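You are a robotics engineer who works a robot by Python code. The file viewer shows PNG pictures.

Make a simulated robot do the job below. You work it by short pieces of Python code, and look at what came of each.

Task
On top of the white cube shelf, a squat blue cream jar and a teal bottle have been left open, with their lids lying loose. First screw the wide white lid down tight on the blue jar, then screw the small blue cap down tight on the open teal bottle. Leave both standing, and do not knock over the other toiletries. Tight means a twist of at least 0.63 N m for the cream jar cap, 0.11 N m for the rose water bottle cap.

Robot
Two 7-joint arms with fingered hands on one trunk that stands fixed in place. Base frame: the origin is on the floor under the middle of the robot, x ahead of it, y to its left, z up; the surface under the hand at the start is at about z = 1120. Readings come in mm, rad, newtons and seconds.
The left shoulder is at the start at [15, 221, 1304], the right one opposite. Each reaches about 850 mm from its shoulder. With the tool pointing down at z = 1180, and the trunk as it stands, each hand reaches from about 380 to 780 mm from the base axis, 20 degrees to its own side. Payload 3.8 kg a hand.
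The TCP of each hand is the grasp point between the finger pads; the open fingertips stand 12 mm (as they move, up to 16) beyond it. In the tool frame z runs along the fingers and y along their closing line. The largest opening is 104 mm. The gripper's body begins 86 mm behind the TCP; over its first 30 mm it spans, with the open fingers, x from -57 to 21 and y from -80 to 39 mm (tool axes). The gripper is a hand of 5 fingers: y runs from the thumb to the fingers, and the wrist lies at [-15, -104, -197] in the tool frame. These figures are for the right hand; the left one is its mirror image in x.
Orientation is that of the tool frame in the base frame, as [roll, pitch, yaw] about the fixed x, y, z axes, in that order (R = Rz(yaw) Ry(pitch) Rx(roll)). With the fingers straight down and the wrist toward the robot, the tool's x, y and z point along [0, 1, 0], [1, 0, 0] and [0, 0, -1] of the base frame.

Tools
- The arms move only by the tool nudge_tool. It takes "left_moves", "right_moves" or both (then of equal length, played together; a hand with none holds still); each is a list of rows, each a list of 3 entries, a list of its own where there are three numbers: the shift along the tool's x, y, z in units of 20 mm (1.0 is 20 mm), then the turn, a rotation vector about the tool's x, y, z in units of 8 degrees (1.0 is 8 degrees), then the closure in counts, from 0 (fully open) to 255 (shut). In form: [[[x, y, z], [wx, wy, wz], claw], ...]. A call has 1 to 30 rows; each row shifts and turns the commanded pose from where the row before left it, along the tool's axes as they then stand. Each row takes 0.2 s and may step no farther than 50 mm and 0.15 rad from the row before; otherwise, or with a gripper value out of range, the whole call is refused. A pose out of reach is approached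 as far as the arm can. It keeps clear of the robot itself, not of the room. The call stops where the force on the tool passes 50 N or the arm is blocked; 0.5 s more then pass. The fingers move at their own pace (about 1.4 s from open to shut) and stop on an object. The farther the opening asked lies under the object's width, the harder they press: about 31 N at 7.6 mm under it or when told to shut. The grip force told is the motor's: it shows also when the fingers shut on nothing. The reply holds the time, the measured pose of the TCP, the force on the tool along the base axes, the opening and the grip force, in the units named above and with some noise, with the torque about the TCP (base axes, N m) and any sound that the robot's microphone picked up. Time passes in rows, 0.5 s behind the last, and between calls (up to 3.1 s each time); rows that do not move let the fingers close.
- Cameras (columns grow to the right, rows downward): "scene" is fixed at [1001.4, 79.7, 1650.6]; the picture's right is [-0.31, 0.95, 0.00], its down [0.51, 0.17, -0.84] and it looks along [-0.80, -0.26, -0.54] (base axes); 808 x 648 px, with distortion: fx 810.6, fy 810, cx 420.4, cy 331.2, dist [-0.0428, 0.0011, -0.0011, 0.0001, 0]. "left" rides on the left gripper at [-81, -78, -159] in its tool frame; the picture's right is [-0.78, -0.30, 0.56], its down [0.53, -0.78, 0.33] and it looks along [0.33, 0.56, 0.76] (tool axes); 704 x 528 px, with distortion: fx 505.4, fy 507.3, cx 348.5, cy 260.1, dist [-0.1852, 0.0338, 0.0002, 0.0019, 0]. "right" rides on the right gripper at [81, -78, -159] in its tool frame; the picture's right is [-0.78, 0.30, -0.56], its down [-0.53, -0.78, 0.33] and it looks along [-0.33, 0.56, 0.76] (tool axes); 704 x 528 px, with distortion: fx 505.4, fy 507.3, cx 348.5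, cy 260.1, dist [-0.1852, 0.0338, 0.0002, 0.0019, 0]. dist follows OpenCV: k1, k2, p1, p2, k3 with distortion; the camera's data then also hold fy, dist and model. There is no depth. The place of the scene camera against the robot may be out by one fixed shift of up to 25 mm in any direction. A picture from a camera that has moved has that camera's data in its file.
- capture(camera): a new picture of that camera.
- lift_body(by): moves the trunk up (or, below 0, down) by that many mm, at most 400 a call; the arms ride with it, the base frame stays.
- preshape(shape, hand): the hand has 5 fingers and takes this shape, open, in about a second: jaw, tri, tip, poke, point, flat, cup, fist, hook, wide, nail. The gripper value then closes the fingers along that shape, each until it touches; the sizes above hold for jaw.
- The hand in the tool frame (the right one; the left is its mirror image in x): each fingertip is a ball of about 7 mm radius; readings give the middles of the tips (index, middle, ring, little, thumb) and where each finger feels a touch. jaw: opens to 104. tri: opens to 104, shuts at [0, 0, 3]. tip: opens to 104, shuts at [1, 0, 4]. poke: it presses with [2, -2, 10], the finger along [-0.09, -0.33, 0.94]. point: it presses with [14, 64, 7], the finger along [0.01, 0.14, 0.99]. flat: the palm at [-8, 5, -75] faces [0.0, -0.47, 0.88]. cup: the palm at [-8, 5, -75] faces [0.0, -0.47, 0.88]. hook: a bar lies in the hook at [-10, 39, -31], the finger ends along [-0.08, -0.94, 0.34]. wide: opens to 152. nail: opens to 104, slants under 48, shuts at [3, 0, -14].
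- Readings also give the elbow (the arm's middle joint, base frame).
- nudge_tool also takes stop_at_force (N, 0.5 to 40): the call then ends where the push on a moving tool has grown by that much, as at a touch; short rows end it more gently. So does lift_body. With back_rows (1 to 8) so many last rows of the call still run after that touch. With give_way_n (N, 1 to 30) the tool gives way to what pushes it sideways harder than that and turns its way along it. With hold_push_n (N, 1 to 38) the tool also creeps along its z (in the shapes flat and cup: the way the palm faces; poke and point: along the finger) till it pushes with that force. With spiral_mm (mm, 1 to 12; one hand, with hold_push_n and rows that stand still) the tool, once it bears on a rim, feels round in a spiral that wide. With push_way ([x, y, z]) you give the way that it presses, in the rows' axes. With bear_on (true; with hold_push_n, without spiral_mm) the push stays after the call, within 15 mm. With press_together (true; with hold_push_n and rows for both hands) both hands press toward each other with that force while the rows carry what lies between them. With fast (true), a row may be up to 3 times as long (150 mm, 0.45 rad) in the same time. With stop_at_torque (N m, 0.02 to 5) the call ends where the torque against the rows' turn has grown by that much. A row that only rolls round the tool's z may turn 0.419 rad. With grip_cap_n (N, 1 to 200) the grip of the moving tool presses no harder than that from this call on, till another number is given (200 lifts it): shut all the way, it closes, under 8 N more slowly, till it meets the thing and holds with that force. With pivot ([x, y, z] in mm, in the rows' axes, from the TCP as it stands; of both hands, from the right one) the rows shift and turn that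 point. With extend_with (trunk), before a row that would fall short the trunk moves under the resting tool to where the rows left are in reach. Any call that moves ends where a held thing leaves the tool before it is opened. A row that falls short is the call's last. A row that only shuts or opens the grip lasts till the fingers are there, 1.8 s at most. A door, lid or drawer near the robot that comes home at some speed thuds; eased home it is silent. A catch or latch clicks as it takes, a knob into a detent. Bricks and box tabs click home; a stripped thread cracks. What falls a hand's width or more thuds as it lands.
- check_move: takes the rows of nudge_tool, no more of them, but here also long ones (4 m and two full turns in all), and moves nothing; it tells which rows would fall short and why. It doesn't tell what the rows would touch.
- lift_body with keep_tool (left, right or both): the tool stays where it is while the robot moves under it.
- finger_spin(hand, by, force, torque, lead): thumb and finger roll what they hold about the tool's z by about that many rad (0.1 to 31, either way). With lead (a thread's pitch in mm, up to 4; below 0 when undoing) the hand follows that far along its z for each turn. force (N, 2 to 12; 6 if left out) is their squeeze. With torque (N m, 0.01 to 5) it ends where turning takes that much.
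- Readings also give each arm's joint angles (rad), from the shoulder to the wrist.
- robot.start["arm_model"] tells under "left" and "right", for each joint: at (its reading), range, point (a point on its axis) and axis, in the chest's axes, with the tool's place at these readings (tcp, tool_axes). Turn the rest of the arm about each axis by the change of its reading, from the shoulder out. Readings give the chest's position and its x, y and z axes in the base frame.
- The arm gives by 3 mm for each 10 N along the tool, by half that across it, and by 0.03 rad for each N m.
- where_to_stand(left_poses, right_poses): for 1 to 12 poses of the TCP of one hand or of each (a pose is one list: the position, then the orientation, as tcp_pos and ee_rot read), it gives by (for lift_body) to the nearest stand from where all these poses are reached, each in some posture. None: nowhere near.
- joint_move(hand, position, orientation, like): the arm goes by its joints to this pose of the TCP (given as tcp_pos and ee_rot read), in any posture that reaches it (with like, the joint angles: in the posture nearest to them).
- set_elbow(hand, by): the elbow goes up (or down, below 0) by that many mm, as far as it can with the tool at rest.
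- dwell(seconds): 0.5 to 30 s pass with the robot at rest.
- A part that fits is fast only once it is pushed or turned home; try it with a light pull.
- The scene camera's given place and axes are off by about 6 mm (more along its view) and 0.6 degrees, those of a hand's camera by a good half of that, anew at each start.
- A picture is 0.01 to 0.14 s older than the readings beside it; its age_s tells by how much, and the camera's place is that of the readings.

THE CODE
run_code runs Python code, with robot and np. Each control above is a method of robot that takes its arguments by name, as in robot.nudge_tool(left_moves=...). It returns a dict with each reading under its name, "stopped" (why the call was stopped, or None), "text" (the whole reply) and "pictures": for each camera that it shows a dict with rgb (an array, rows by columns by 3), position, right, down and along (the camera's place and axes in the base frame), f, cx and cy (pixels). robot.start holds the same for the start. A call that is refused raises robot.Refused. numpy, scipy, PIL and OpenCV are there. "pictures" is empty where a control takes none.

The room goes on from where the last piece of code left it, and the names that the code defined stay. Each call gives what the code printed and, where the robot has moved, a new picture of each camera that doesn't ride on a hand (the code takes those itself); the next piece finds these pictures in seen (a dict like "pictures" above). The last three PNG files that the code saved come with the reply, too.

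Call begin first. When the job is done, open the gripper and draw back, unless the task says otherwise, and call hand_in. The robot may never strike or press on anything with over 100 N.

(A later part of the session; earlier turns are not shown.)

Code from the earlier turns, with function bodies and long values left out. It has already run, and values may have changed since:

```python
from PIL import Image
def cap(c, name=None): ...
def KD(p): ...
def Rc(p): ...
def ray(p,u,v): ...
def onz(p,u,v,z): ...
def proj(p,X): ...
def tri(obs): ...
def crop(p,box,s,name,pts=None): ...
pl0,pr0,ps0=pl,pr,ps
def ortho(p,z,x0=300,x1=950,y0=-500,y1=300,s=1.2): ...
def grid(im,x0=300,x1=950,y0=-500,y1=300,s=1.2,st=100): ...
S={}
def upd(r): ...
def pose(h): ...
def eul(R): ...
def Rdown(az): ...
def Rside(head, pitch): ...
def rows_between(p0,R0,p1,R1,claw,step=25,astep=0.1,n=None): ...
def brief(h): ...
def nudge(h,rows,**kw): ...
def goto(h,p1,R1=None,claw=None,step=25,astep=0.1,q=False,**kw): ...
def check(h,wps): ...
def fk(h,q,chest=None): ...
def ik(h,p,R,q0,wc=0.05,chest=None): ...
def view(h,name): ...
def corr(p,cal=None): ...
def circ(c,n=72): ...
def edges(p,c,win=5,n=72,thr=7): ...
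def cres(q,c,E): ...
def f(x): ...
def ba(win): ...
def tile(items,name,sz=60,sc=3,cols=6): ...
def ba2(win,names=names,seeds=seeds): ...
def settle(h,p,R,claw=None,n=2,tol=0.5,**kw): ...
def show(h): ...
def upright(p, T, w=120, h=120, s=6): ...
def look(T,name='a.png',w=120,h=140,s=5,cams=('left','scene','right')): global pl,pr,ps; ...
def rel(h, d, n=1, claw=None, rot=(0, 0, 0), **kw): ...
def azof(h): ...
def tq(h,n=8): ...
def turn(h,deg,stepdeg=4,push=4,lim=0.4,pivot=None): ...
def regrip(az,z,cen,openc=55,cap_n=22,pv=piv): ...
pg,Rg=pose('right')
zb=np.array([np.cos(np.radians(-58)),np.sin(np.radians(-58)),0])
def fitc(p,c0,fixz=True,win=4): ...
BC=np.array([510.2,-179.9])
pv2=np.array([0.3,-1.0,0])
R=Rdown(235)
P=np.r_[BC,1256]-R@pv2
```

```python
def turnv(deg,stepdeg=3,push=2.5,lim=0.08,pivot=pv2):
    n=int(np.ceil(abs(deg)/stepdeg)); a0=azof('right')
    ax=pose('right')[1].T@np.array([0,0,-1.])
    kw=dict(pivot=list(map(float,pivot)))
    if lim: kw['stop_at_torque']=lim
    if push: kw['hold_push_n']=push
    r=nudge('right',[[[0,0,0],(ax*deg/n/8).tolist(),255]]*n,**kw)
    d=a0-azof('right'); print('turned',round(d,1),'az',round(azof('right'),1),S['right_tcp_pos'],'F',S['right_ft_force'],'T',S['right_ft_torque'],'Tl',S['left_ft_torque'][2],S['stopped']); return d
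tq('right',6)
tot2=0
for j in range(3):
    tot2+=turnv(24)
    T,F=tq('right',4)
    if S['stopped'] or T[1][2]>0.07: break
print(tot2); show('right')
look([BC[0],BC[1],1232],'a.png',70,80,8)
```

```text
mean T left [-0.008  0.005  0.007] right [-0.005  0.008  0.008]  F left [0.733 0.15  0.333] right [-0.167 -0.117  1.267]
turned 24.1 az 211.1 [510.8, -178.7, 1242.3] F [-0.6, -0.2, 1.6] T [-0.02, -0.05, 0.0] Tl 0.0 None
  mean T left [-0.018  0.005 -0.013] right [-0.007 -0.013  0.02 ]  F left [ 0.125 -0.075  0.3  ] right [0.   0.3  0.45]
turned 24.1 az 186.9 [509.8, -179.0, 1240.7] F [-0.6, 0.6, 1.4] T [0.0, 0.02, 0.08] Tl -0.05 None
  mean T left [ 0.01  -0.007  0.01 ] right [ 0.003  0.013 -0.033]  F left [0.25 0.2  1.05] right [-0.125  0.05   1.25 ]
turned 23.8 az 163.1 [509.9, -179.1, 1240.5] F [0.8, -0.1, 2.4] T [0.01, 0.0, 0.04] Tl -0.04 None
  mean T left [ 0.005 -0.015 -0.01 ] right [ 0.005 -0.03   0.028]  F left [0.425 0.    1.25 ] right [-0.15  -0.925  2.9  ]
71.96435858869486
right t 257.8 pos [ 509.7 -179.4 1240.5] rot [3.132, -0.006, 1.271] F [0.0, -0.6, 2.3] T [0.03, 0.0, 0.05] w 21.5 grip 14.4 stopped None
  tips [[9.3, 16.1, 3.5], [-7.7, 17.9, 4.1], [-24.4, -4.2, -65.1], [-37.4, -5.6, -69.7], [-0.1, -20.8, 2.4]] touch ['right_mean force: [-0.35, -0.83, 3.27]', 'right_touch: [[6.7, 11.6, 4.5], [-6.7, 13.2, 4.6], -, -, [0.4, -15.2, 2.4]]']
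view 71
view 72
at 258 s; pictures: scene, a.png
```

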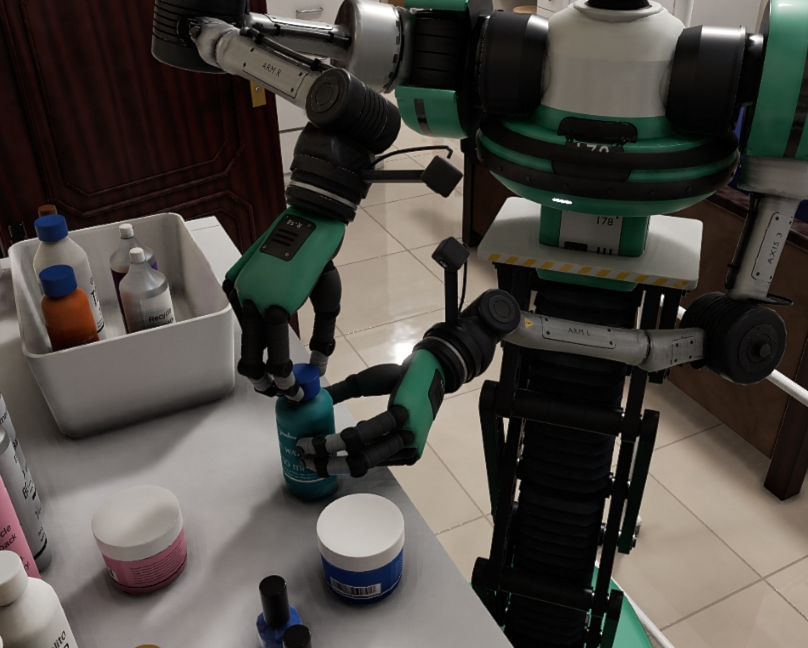

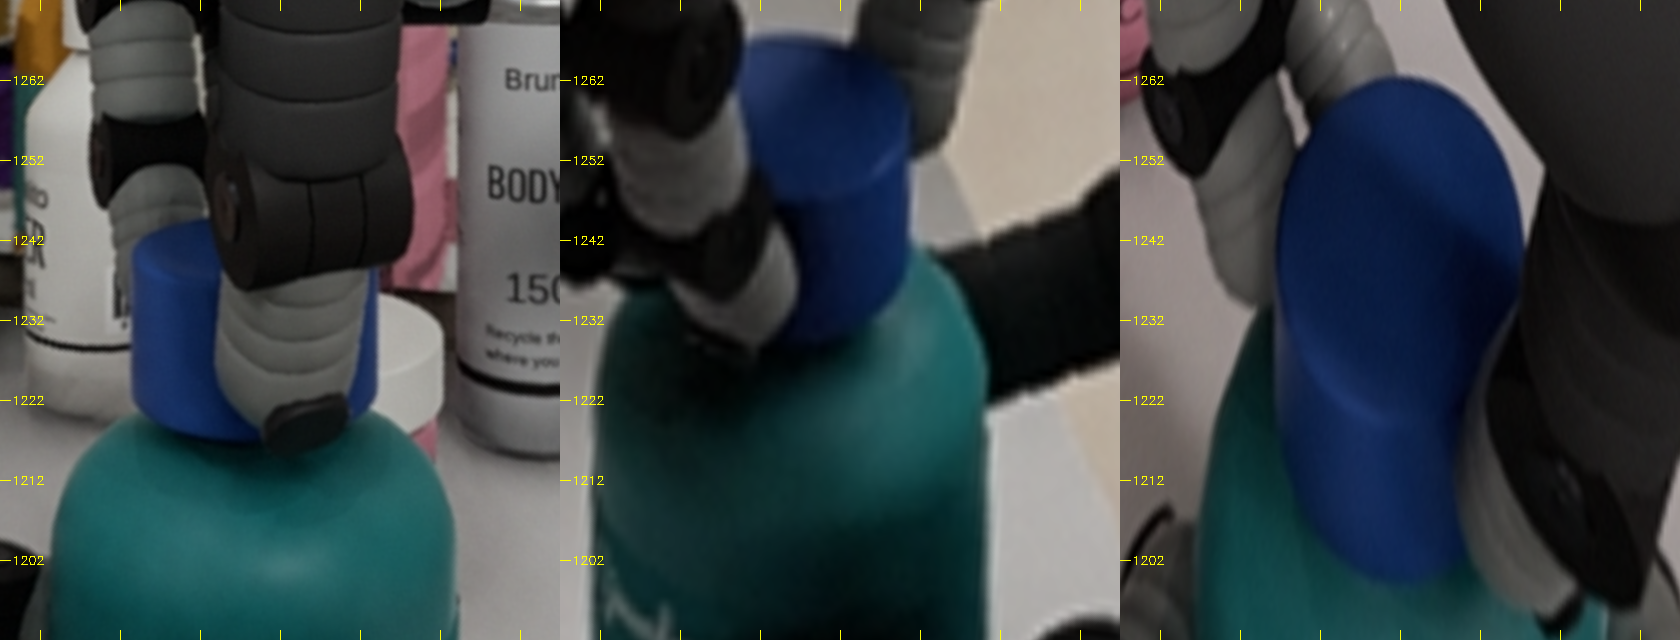

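```python
def regrip2(az,z,cap_n=16):
    nudge('right',[[[0,0,0],[0,0,0],145]])
    R=Rdown(az); P=np.r_[BC2,z]-R@pv2
    goto('right',P+[0,0,1],R,astep=0.12,stop_at_force=4,q=True)
    if S['stopped']: show('right'); return False
    goto('right',P,R,q=True)
    nudge('right',[[[0,0,0],[0,0,0],255]],grip_cap_n=5)
    nudge('right',[[[0,0,0],[0,0,0],255]]*3,grip_cap_n=cap_n); show('right'); return True
BC2=np.array([510.0,-179.0])
def stroke(nmax,deg,ns=3):
    global tot2
    for j in range(nmax):
        tot2+=turnv(deg,stepdeg=2)
        st=S['stopped']
        T,F=tq('right',ns)
        if st or (T[1][2]-T[0][2])/2>0.05: return True
    return False
if regrip2(238,1241):
    hit=stroke(4,18.5); print('TOTAL',tot2,hit)
    if not hit and regrip2(238,1240.5):
        hit=stroke(6,12.4); print('TOTAL',tot2,hit)
look([BC[0],BC[1],1232],'a.png',70,80,8)
```

```text
right t 265.2 pos [ 511.2 -178.9 1239.5] rot [-3.137, 0.003, 2.585] F [1.6, 1.4, 0.0] T [0.01, 0.0, -0.02] w 22.2 grip 11.6 stopped None
  tips [[8.6, 16.0, 4.2], [-8.3, 16.5, 3.6], [-24.7, -7.2, -62.9], [-36.1, -6.6, -68.1], [0.2, -23.1, 2.9]] touch ['right_mean force: [0.38, 0.63, 0.22]', 'right_touch: [[7.2, 12.1, 4.1], [-7.1, 11.0, 4.7], -, -, [0.6, -17.2, 2.5]]', "right joints allow a turn about the tool's z of: [3.665, -1.745]"]
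turned 18.5 az 219.6 [511.3, -179.5, 1239.1] F [-0.9, -0.6, 3.2] T [0.02, 0.01, -0.02] Tl -0.04 None
  mean T left [ 0.    -0.01  -0.027] right [0.007 0.023 0.023]  F left [ 0.5 -0.3  0. ] right [-0.267 -0.267  2.8  ]
turned 18.5 az 201.1 [511.2, -180.0, 1238.7] F [0.1, 0.1, 3.6] T [-0.03, -0.02, 0.04] Tl -0.02 None
  mean T left [ 0.    -0.003 -0.01 ] right [ 0.    -0.003 -0.003]  F left [ 0.233 -0.133  0.5  ] right [-0.133 -0.2    3.433]
turned 18.3 az 182.8 [511.7, -180.0, 1238.7] F [-0.1, -0.2, 2.6] T [-0.02, -0.05, 0.0] Tl -0.01 None
  mean T left [-0.003  0.017  0.003] right [ 0.013  0.01  -0.003]  F left [-0.367  0.233  0.533] right [ 0.633 -0.7    2.2  ]
turned 18.6 az 164.1 [511.4, -180.2, 1238.3] F [0.1, -1.1, 2.5] T [-0.03, 0.0, 0.02] Tl -0.02 None
  mean T left [-0.01   0.02  -0.037] right [-0.007  0.017  0.01 ]  F left [ 0.033  0.1   -0.1  ] right [0.767 0.1   3.2  ]
TOTAL 145.87547913008459 False
right t 288.8 pos [ 510.1 -178.6 1239.6] rot [-3.134, -0.002, 2.583] F [-0.7, -0.7, -0.1] T [0.02, 0.01, 0.02] w 21.9 grip 15.7 stopped None
  tips [[9.3, 17.7, 3.2], [-9.9, 17.0, 4.3], [-24.7, -4.7, -64.9], [-36.8, -6.2, -70.5], [-0.2, -21.2, 2.1]] touch ['right_mean force: [-0.62, -0.69, 0.04]', 'right_touch: [[6.0, 13.2, 3.6], [-6.3, 12.0, 4.0], -, -, [0.1, -16.2, 2.3]]', "right joints allow a turn about the tool's z of: [3.665, -1.571]"]
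turned 12.5 az 225.5 [510.9, -178.4, 1240.8] F [-0.9, 0.1, 3.2] T [-0.03, 0.01, -0.01] Tl -0.02 None
  mean T left [-0.007  0.03  -0.017] right [-0.023  0.     0.037]  F left [ 0.933 -0.233 -0.033] right [-0.533 -0.1    2.5  ]
turned 12.4 az 213.0 [511.0, -178.6, 1240.6] F [-0.6, 0.0, 3.1] T [0.02, 0.02, 0.03] Tl 0.0 None
  mean T left [ 0.02  -0.003 -0.01 ] right [-0.003  0.017  0.017]  F left [ 0.067  0.267 -0.067] right [-0.533  0.033  2.333]
turned 12.6 az 200.4 [511.1, -178.9, 1240.4] F [-0.6, -0.6, 2.3] T [0.02, 0.01, 0.01] Tl -0.03 None
  mean T left [ 0.01  -0.02  -0.023] right [ 0.027 -0.013  0.023]  F left [-0.067 -0.3    0.533] right [0.1 0.5 2.4]
turned 12.4 az 188.0 [509.6, -178.7, 1237.6] F [-0.2, 0.3, 2.7] T [0.01, -0.01, 0.01] Tl 0.0 None
  mean T left [ 0.047 -0.04  -0.033] right [0.003 0.003 0.037]  F left [-0.6   -0.533  0.467] right [-0.133  0.367  3.133]
turned 12.0 az 175.9 [509.5, -178.6, 1237.5] F [1.1, 0.1, 2.0] T [0.0, 0.01, 0.05] Tl -0.03 None
  mean T left [ 0.003  0.023 -0.017] right [ 0.003 -0.003  0.033]  F left [-0.567 -0.033  0.367] right [ 0.233 -0.133  2.433]
turned 12.4 az 163.3 [509.5, -178.8, 1237.3] F [0.3, 0.7, 3.7] T [0.0, -0.01, 0.0] Tl 0.0 None
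  mean T left [ 0.02  -0.027 -0.037] right [0.007 0.    0.01 ]  F left [ 0.267 -0.633 -0.067] right [0.533 0.367 3.   ]
TOTAL 220.1872817808431 False
view 73
view 74
at 309 s; pictures: scene, a.png
```

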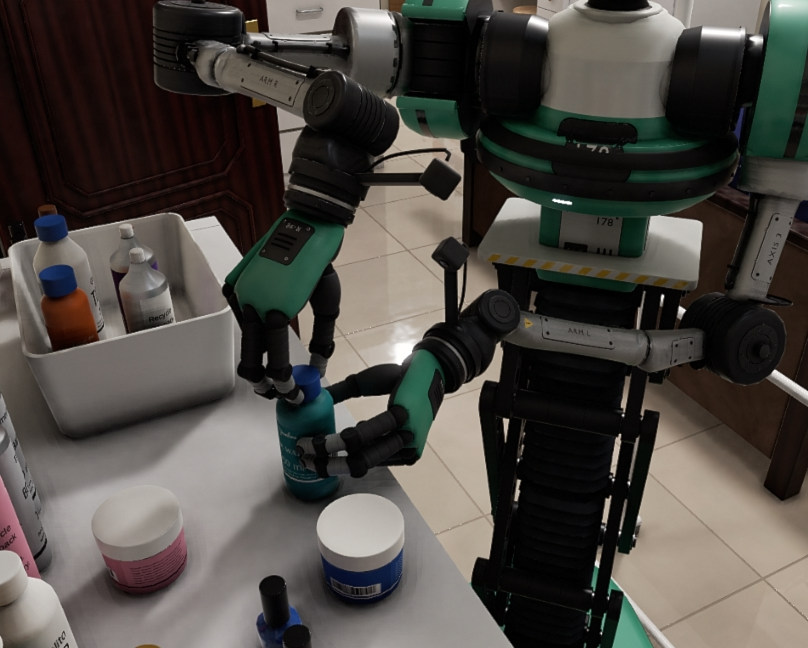

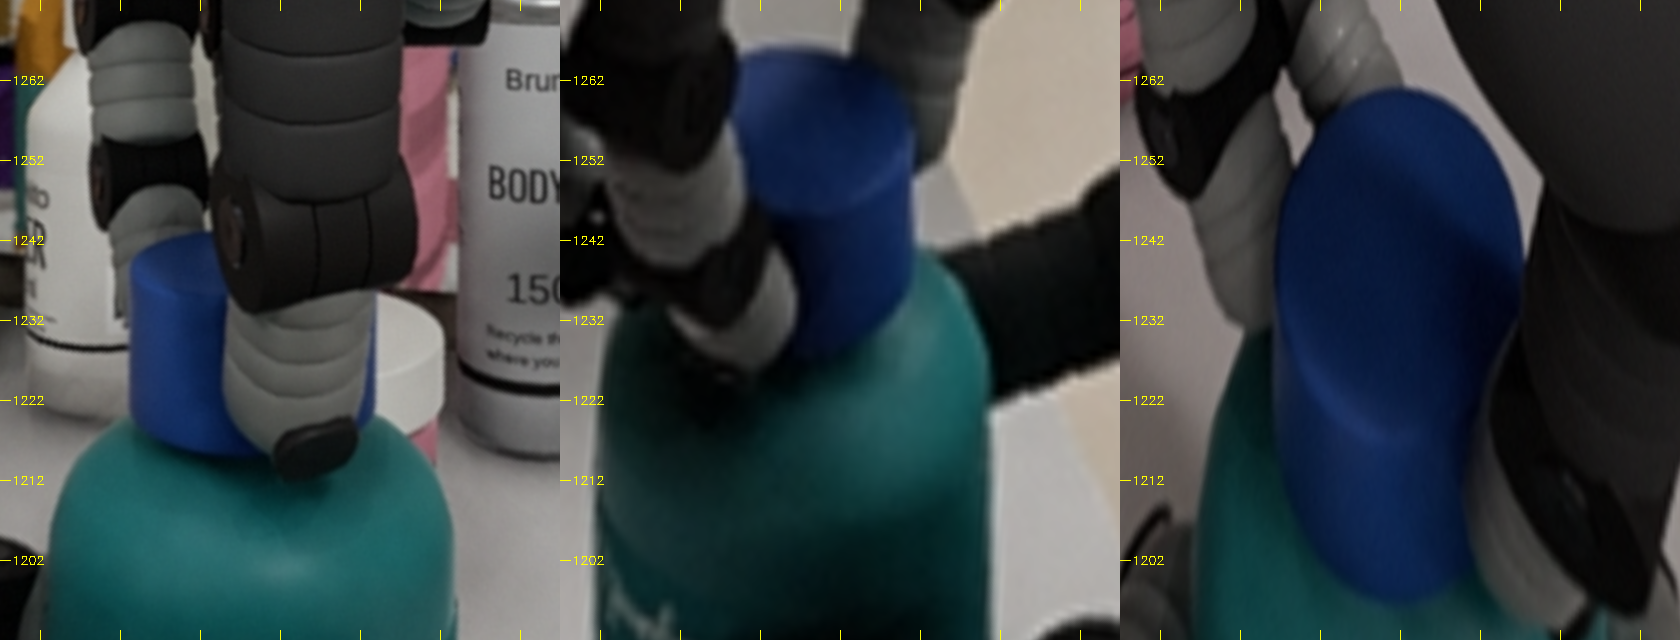

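```python
if regrip2(238,1239.5,cap_n=20):
    hit=stroke(9,8,4); print('TOTAL',tot2,hit)
show('right')
look([BC[0],BC[1],1232],'a.png',70,80,8)
```

```text
right t 316.5 pos [ 510.8 -177.5 1239.4] rot [-3.137, 0.001, 2.583] F [-0.6, -1.0, -0.4] T [-0.01, 0.0, 0.01] w 19.8 grip 19.9 stopped None
  tips [[9.9, 17.1, 4.0], [-9.0, 17.1, 3.6], [-25.5, -4.3, -63.8], [-36.0, -6.9, -70.2], [0.0, -21.1, 3.3]] touch ['right_mean force: [-0.41, -0.43, -0.4]', 'right_touch: [[6.8, 12.9, 4.6], [-7.4, 13.6, 3.7], -, -, [-0.1, -16.6, 2.6]]', "right joints allow a turn about the tool's z of: [3.491, -2.094]"]
turned 8.2 az 229.7 [510.6, -179.1, 1237.1] F [-1.9, -0.1, 3.1] T [0.04, 0.01, 0.01] Tl -0.04 None
  mean T left [-0.015  0.043 -0.033] right [-0.015  0.01   0.022]  F left [ 1.425  0.45  -4.975] right [-1.075 -0.625  2.825]
turned 8.0 az 221.8 [510.0, -178.3, 1236.3] F [-0.9, -1.0, 3.5] T [-0.04, 0.01, 0.04] Tl -0.03 None
  mean T left [-0.005  0.022  0.005] right [-0.01   0.022 -0.025]  F left [ 0.725  0.65  -3.15 ] right [-0.8  -0.95  3.15]
turned 8.0 az 213.8 [511.9, -179.6, 1236.7] F [0.1, -0.7, 1.6] T [-0.01, -0.01, 0.06] Tl -0.05 None
  mean T left [-0.025  0.035 -0.053] right [ 0.005 -0.015  0.043]  F left [ 0.5    0.325 -3.225] right [-0.65  -0.575  1.95 ]
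turned 7.9 az 206.0 [512.0, -179.7, 1236.8] F [0.5, -0.1, 2.8] T [0.0, -0.07, 0.09] Tl -0.06 None
  mean T left [-0.002  0.005 -0.1  ] right [-0.005 -0.028  0.087]  F left [-0.475  0.05  -3.575] right [0.675 0.3   2.15 ]
TOTAL 252.32951802377255 True
right t 329.6 pos [ 512.  -179.8 1236.8] rot [-3.14, -0.001, 2.024] F [0.7, -0.1, 2.4] T [0.01, 0.0, 0.12] w 19.3 grip 19.8 stopped None
  tips [[9.2, 17.0, 4.9], [-9.1, 16.4, 3.9], [-25.0, -3.4, -64.8], [-37.3, -5.1, -70.1], [-0.4, -20.5, 3.0]] touch ['right_mean force: [0.82, -0.32, 2.14]', 'right_touch: [[6.2, 14.0, 3.9], [-7.0, 12.6, 3.8], -, -, [0.8, -16.4, 3.4]]']
view 75
view 76
at 330 s; pictures: scene, a.png
```

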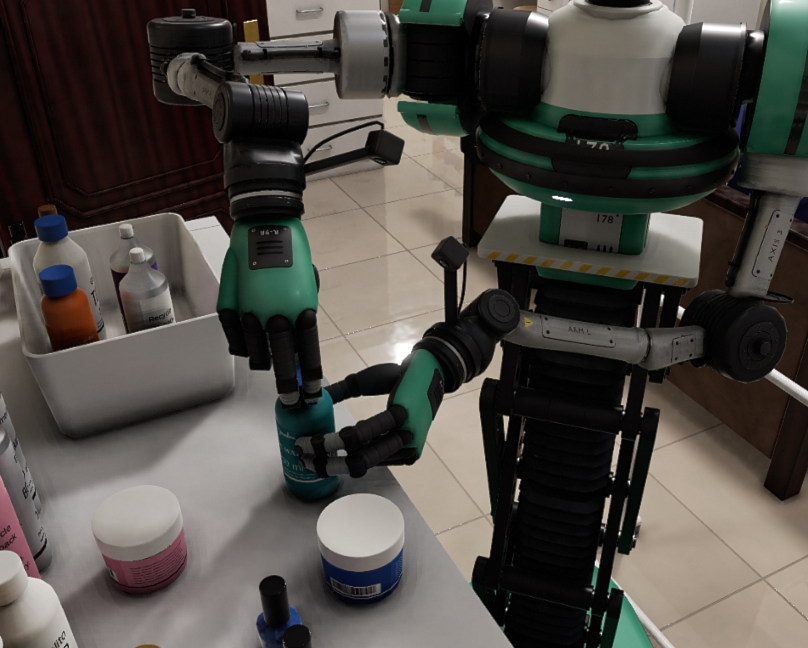

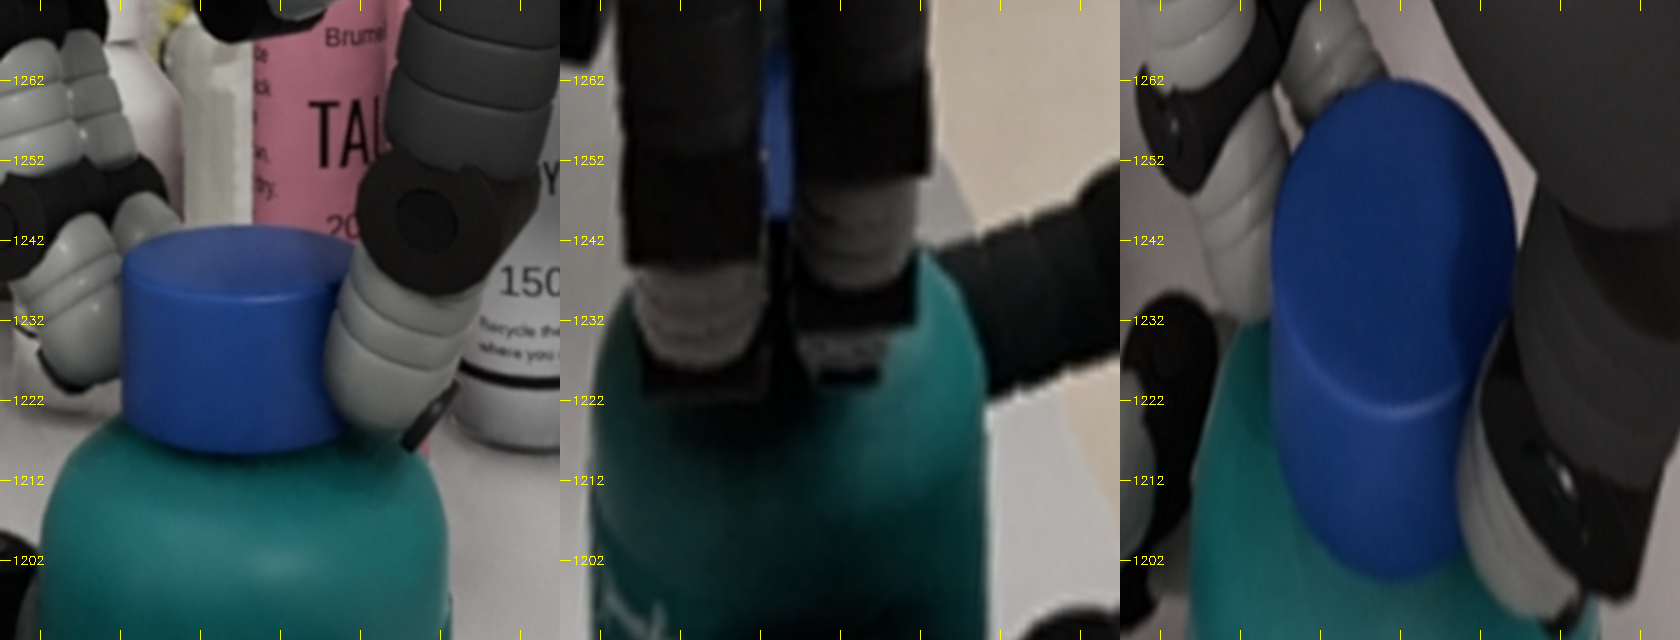

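```python
for j in range(8):
    tot2+=turnv(3,stepdeg=1,push=2,lim=None)
    T,F=tq('right',8); t=(T[1][2]-T[0][2])/2; print('   -> torque',round(t,3),'total',round(tot2,1))
    if t>0.15 or S['stopped']: break
show('right'); show('left')
look([BC[0],BC[1],1232],'a.png',70,80,8)
```

```text
turned 2.8 az 203.2 [511.4, -179.6, 1236.9] F [0.8, -0.3, 2.5] T [0.01, -0.02, 0.1] Tl -0.12 None
  mean T left [-0.023 -0.004 -0.095] right [ 0.01  -0.014  0.102]  F left [-0.438  0.25  -3.163] right [0.388 0.012 1.838]
   -> torque 0.099 total 255.1
turned 3.2 az 200.2 [511.8, -179.6, 1236.9] F [0.6, 0.1, 2.0] T [0.0, -0.02, 0.15] Tl -0.13 None
  mean T left [ 0.01  -0.018 -0.133] right [ 0.002 -0.01   0.141]  F left [-0.125 -0.162 -3.35 ] right [0.15  0.487 1.35 ]
   -> torque 0.137 total 258.2
turned 3.1 az 197.0 [511.7, -179.7, 1236.4] F [-0.5, 0.3, 2.2] T [-0.01, 0.02, 0.16] Tl -0.14 None
  mean T left [-0.003  0.02  -0.144] right [-0.002  0.021  0.158]  F left [ 0.475  0.525 -3.288] right [-0.7   -0.225  2.525]
   -> torque 0.151 total 261.3
right t 344.7 pos [ 511.7 -179.7 1236.5] rot [3.139, 0.004, 1.867] F [0.2, -0.4, 2.1] T [0.02, -0.01, 0.14] w 19.5 grip 20.0 stopped None
  tips [[9.5, 15.9, 4.4], [-8.0, 16.6, 3.7], [-25.0, -3.4, -64.8], [-37.3, -5.1, -70.1], [0.7, -22.4, 2.4]] touch ['right_mean force: [-0.32, -0.46, 2.72]', 'right_touch: [[5.2, 12.0, 3.8], [-6.1, 11.1, 3.7], -, -, [0.7, -17.1, 2.6]]']
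left t 344.7 pos [ 510.1 -178.2 1184.3] rot [-3.136, 1.404, 2.135] F [0.2, 0.7, -3.0] T [0.0, 0.03, -0.15] w 42.4 grip 15.3 stopped None
  tips [[-8.2, 27.9, 4.2], [9.1, 28.0, 4.9], [24.8, -4.1, -66.0], [37.0, -5.0, -71.1], [0.5, -30.8, 3.4]] touch ['left_mean force: [-0.06, 0.22, -3.33]', 'left_touch: [[-8.2, 23.2, 3.4], [9.1, 23.5, 2.4], -, -, [1.5, -26.4, 2.7]]']
view 77
view 78
at 345 s; pictures: scene, a.png
```

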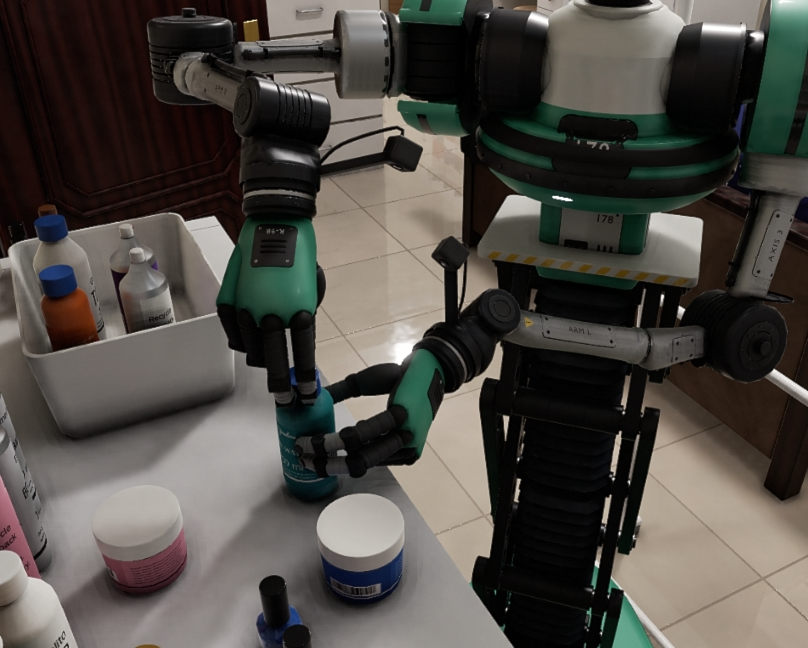

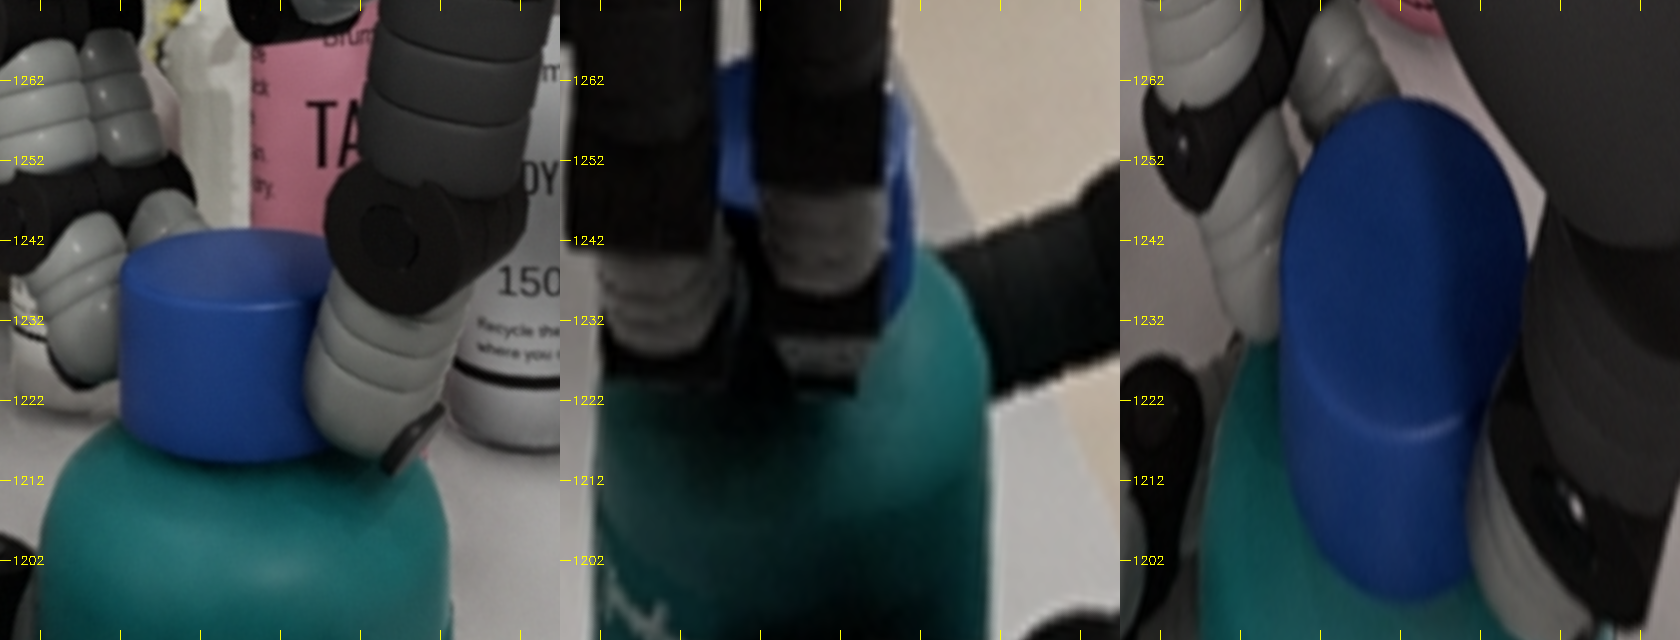

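```python
tot2+=turnv(1.6,stepdeg=0.8,push=2,lim=None)
T,F=tq('right',10); print('   -> torque',round((T[1][2]-T[0][2])/2,3),'total',round(tot2,1))
nudge('right',[[[0,0,0],[0,0,0],135]]); brief('right')
rel('right',[0,0,20],4); rel('right',[-10,-10,60],4); brief('right')
tq('left',4); brief('left')
rel('left',[0,0,-3],6,stop_at_force=2); tq('left',4); brief('left')
look([BC[0],BC[1],1190],'a.png',120,160,4)
```

```text
turned 1.4 az 195.6 [511.6, -180.1, 1236.8] F [-0.4, 0.3, 1.7] T [0.0, 0.03, 0.16] Tl -0.16 None
  mean T left [ 0.02  -0.018 -0.161] right [0.004 0.021 0.161]  F left [-0.32 -0.3  -3.03] right [0.31 0.18 1.65]
   -> torque 0.161 total 262.7
right t 352.3 pos [ 509.9 -179.5 1237.7] rot [-3.141, 0.001, 1.839] F [0.3, 0.8, -0.4] T [0.01, 0.01, -0.01] w 48.5 grip 0.0 stopped None
right t 355.2 pos [ 498.7 -188.8 1315.6] rot [-3.141, 0.001, 1.839] F [-0.9, -0.4, 0.3] T [0.0, 0.0, 0.0] w 48.4 grip 0.1 stopped None
  mean T left [ 0.007  0.007 -0.005] right [-0.005 -0.007 -0.01 ]  F left [ 0.075 -0.05  -1.675] right [-0.325  0.375  0.275]
left t 357.2 pos [ 510.3 -178.3 1184.6] rot [-3.13, 1.405, 2.144] F [-0.2, -0.2, -1.6] T [0.03, 0.01, -0.03] w 41.9 grip 15.5 stopped None
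   ! stopped in row 6 (left hand): the force on the tool changed by as much as was asked; the commanded pose now lies on the row's line, as far along as the tool got
  mean T left [ 0.013 -0.03  -0.005] right [0.002 0.015 0.015]  F left [ 0.35  -0.1    0.775] right [-0.475 -0.025 -0.125]
left t 361.1 pos [ 509.6 -179.8 1182.9] rot [-3.141, 1.405, 2.133] F [0.7, 1.7, 1.0] T [0.04, -0.03, -0.03] w 42.3 grip 15.4 stopped None
view 79
view 80
at 361 s; pictures: scene, a.png
```

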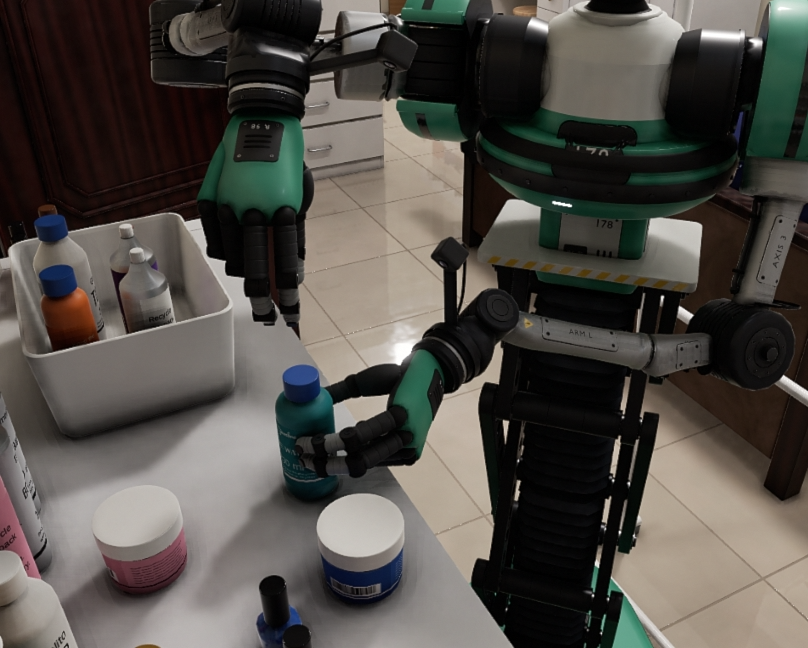

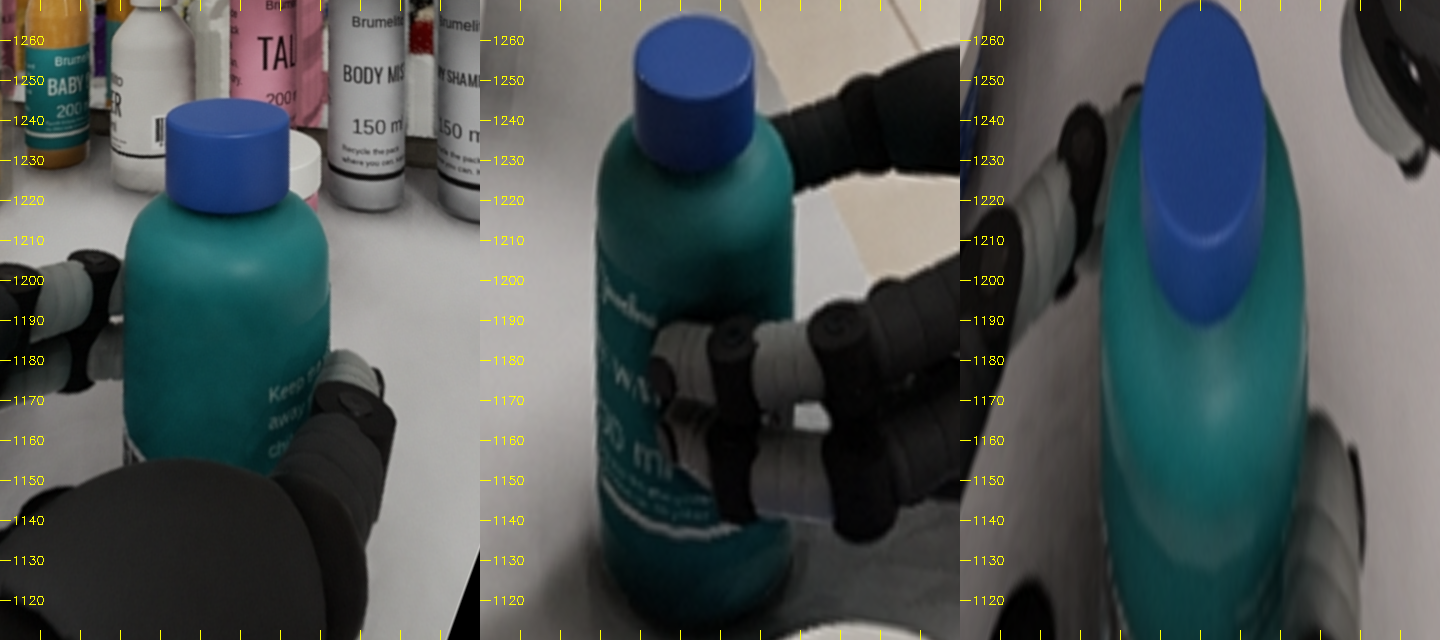

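```python
nudge('left',[[[0,0,0],[0,0,0],110]]); brief('left')
nudge('left',[[[0,0,0],[0,0,0],45]]); show('left')
rel('left',-zb*50,8,stop_at_force=3); brief('left')
rel('left',-zb*70+[0,0,10],5); 
goto('left',[440,30,1215],claw=0,step=15)
goto('right',[440,-215,1400],Rdown(190),claw=0,step=15)
upd(robot.dwell(seconds=2))
pl=view('left','a.png'); pr=view('right','b.png'); ps=cap('scene','tmp.jpg')
d=np.abs(ps['rgb'].astype(float)/ps['rgb'][450:,:80].mean()-ps0['rgb'].astype(float)/ps0['rgb'][450:,:80].mean()).mean(2)
Image.fromarray(np.hstack([ps0['rgb'][180:,:500],ps['rgb'][180:,:500],np.repeat(np.clip(d*250,0,255).astype(np.uint8)[180:,:500,None],3,2)])).save('c.png')
```

```text
left t 362.6 pos [ 510.2 -178.  1182.5] rot [-3.13, 1.405, 2.144] F [0.1, -0.1, -0.2] T [-0.02, 0.0, -0.01] w 59.8 grip 0.0 stopped None
left t 363.4 pos [ 510.2 -178.  1182.5] rot [-3.13, 1.405, 2.144] F [0.1, 0.2, 0.4] T [0.0, -0.04, 0.01] w 87.6 grip 0.1 stopped None
  tips [[-8.7, 50.1, 4.1], [8.0, 49.7, 3.9], [24.8, -6.4, -55.6], [36.1, -7.7, -62.0], [-0.4, -51.3, 3.3]] touch ['left_mean force: [-0.36, -0.15, 0.1]', "left joints allow a turn about the tool's z of: [6.283, -0.698]"]
left t 365.9 pos [ 482.9 -135.3 1184.9] rot [-3.13, 1.403, 2.145] F [0.0, -0.2, 0.3] T [-0.02, 0.0, 0.0] w 87.6 grip 0.1 stopped None
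left t 369.3 pos [ 440.1   26.  1215.1] rot [-3.133, 1.404, 2.141] F [0.0, -0.8, -0.8] T [-0.01, -0.01, -0.03] w 103.4 grip 0.0 stopped None
right t 371.3 pos [ 440.  -215.2 1400.9] rot [3.137, 0.0, 1.749] F [0.3, -0.4, 0.3] T [-0.01, -0.01, 0.03] w 98.2 grip 0.2 stopped None
view 81
view 82
at 374 s; pictures: scene, a.png, b.png, c.png
```

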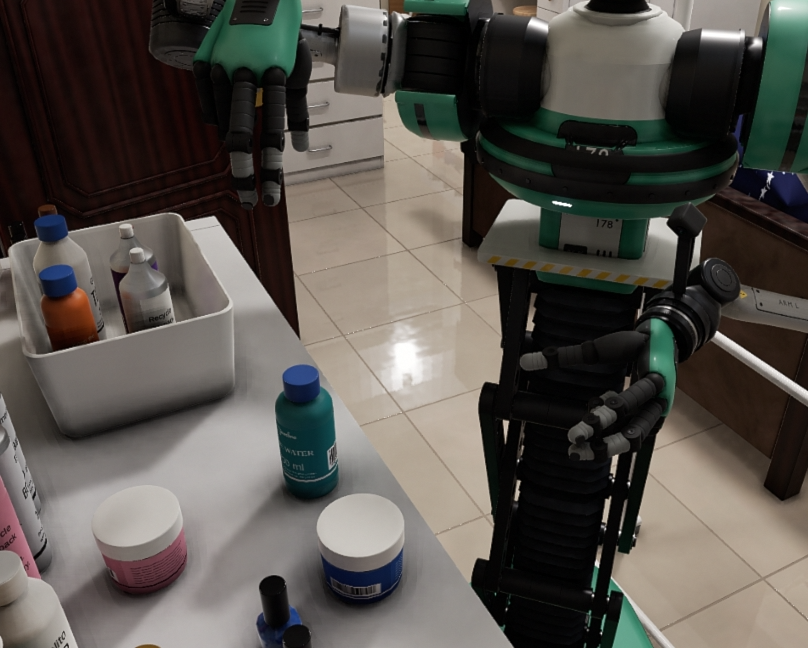

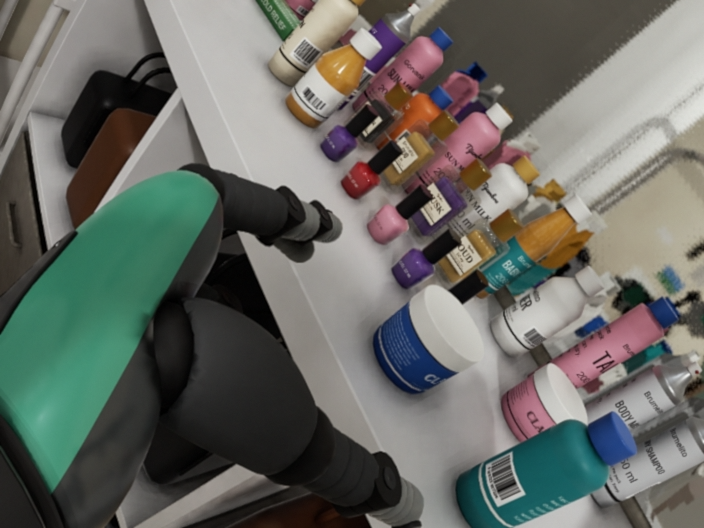

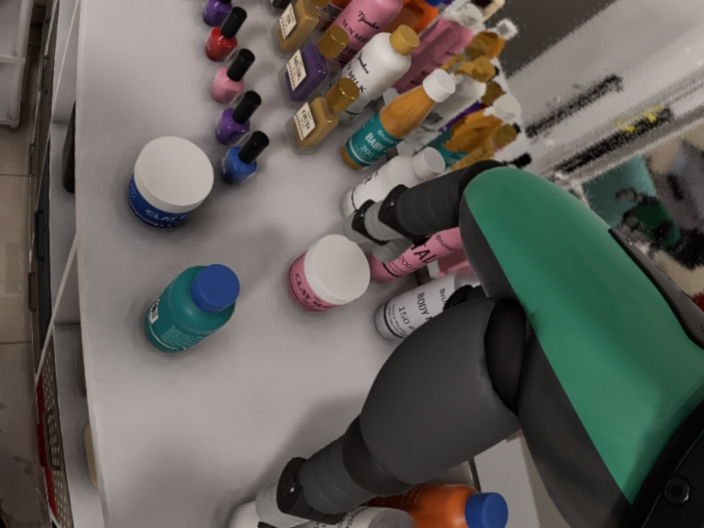

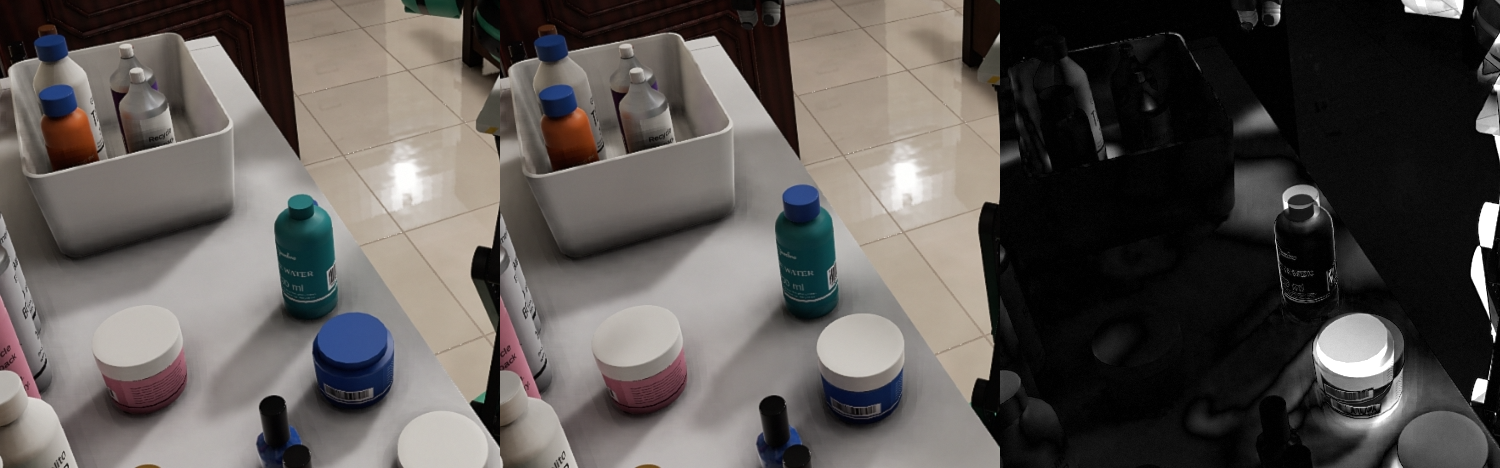

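Request:
hand_in()

```text
Handed in.
```

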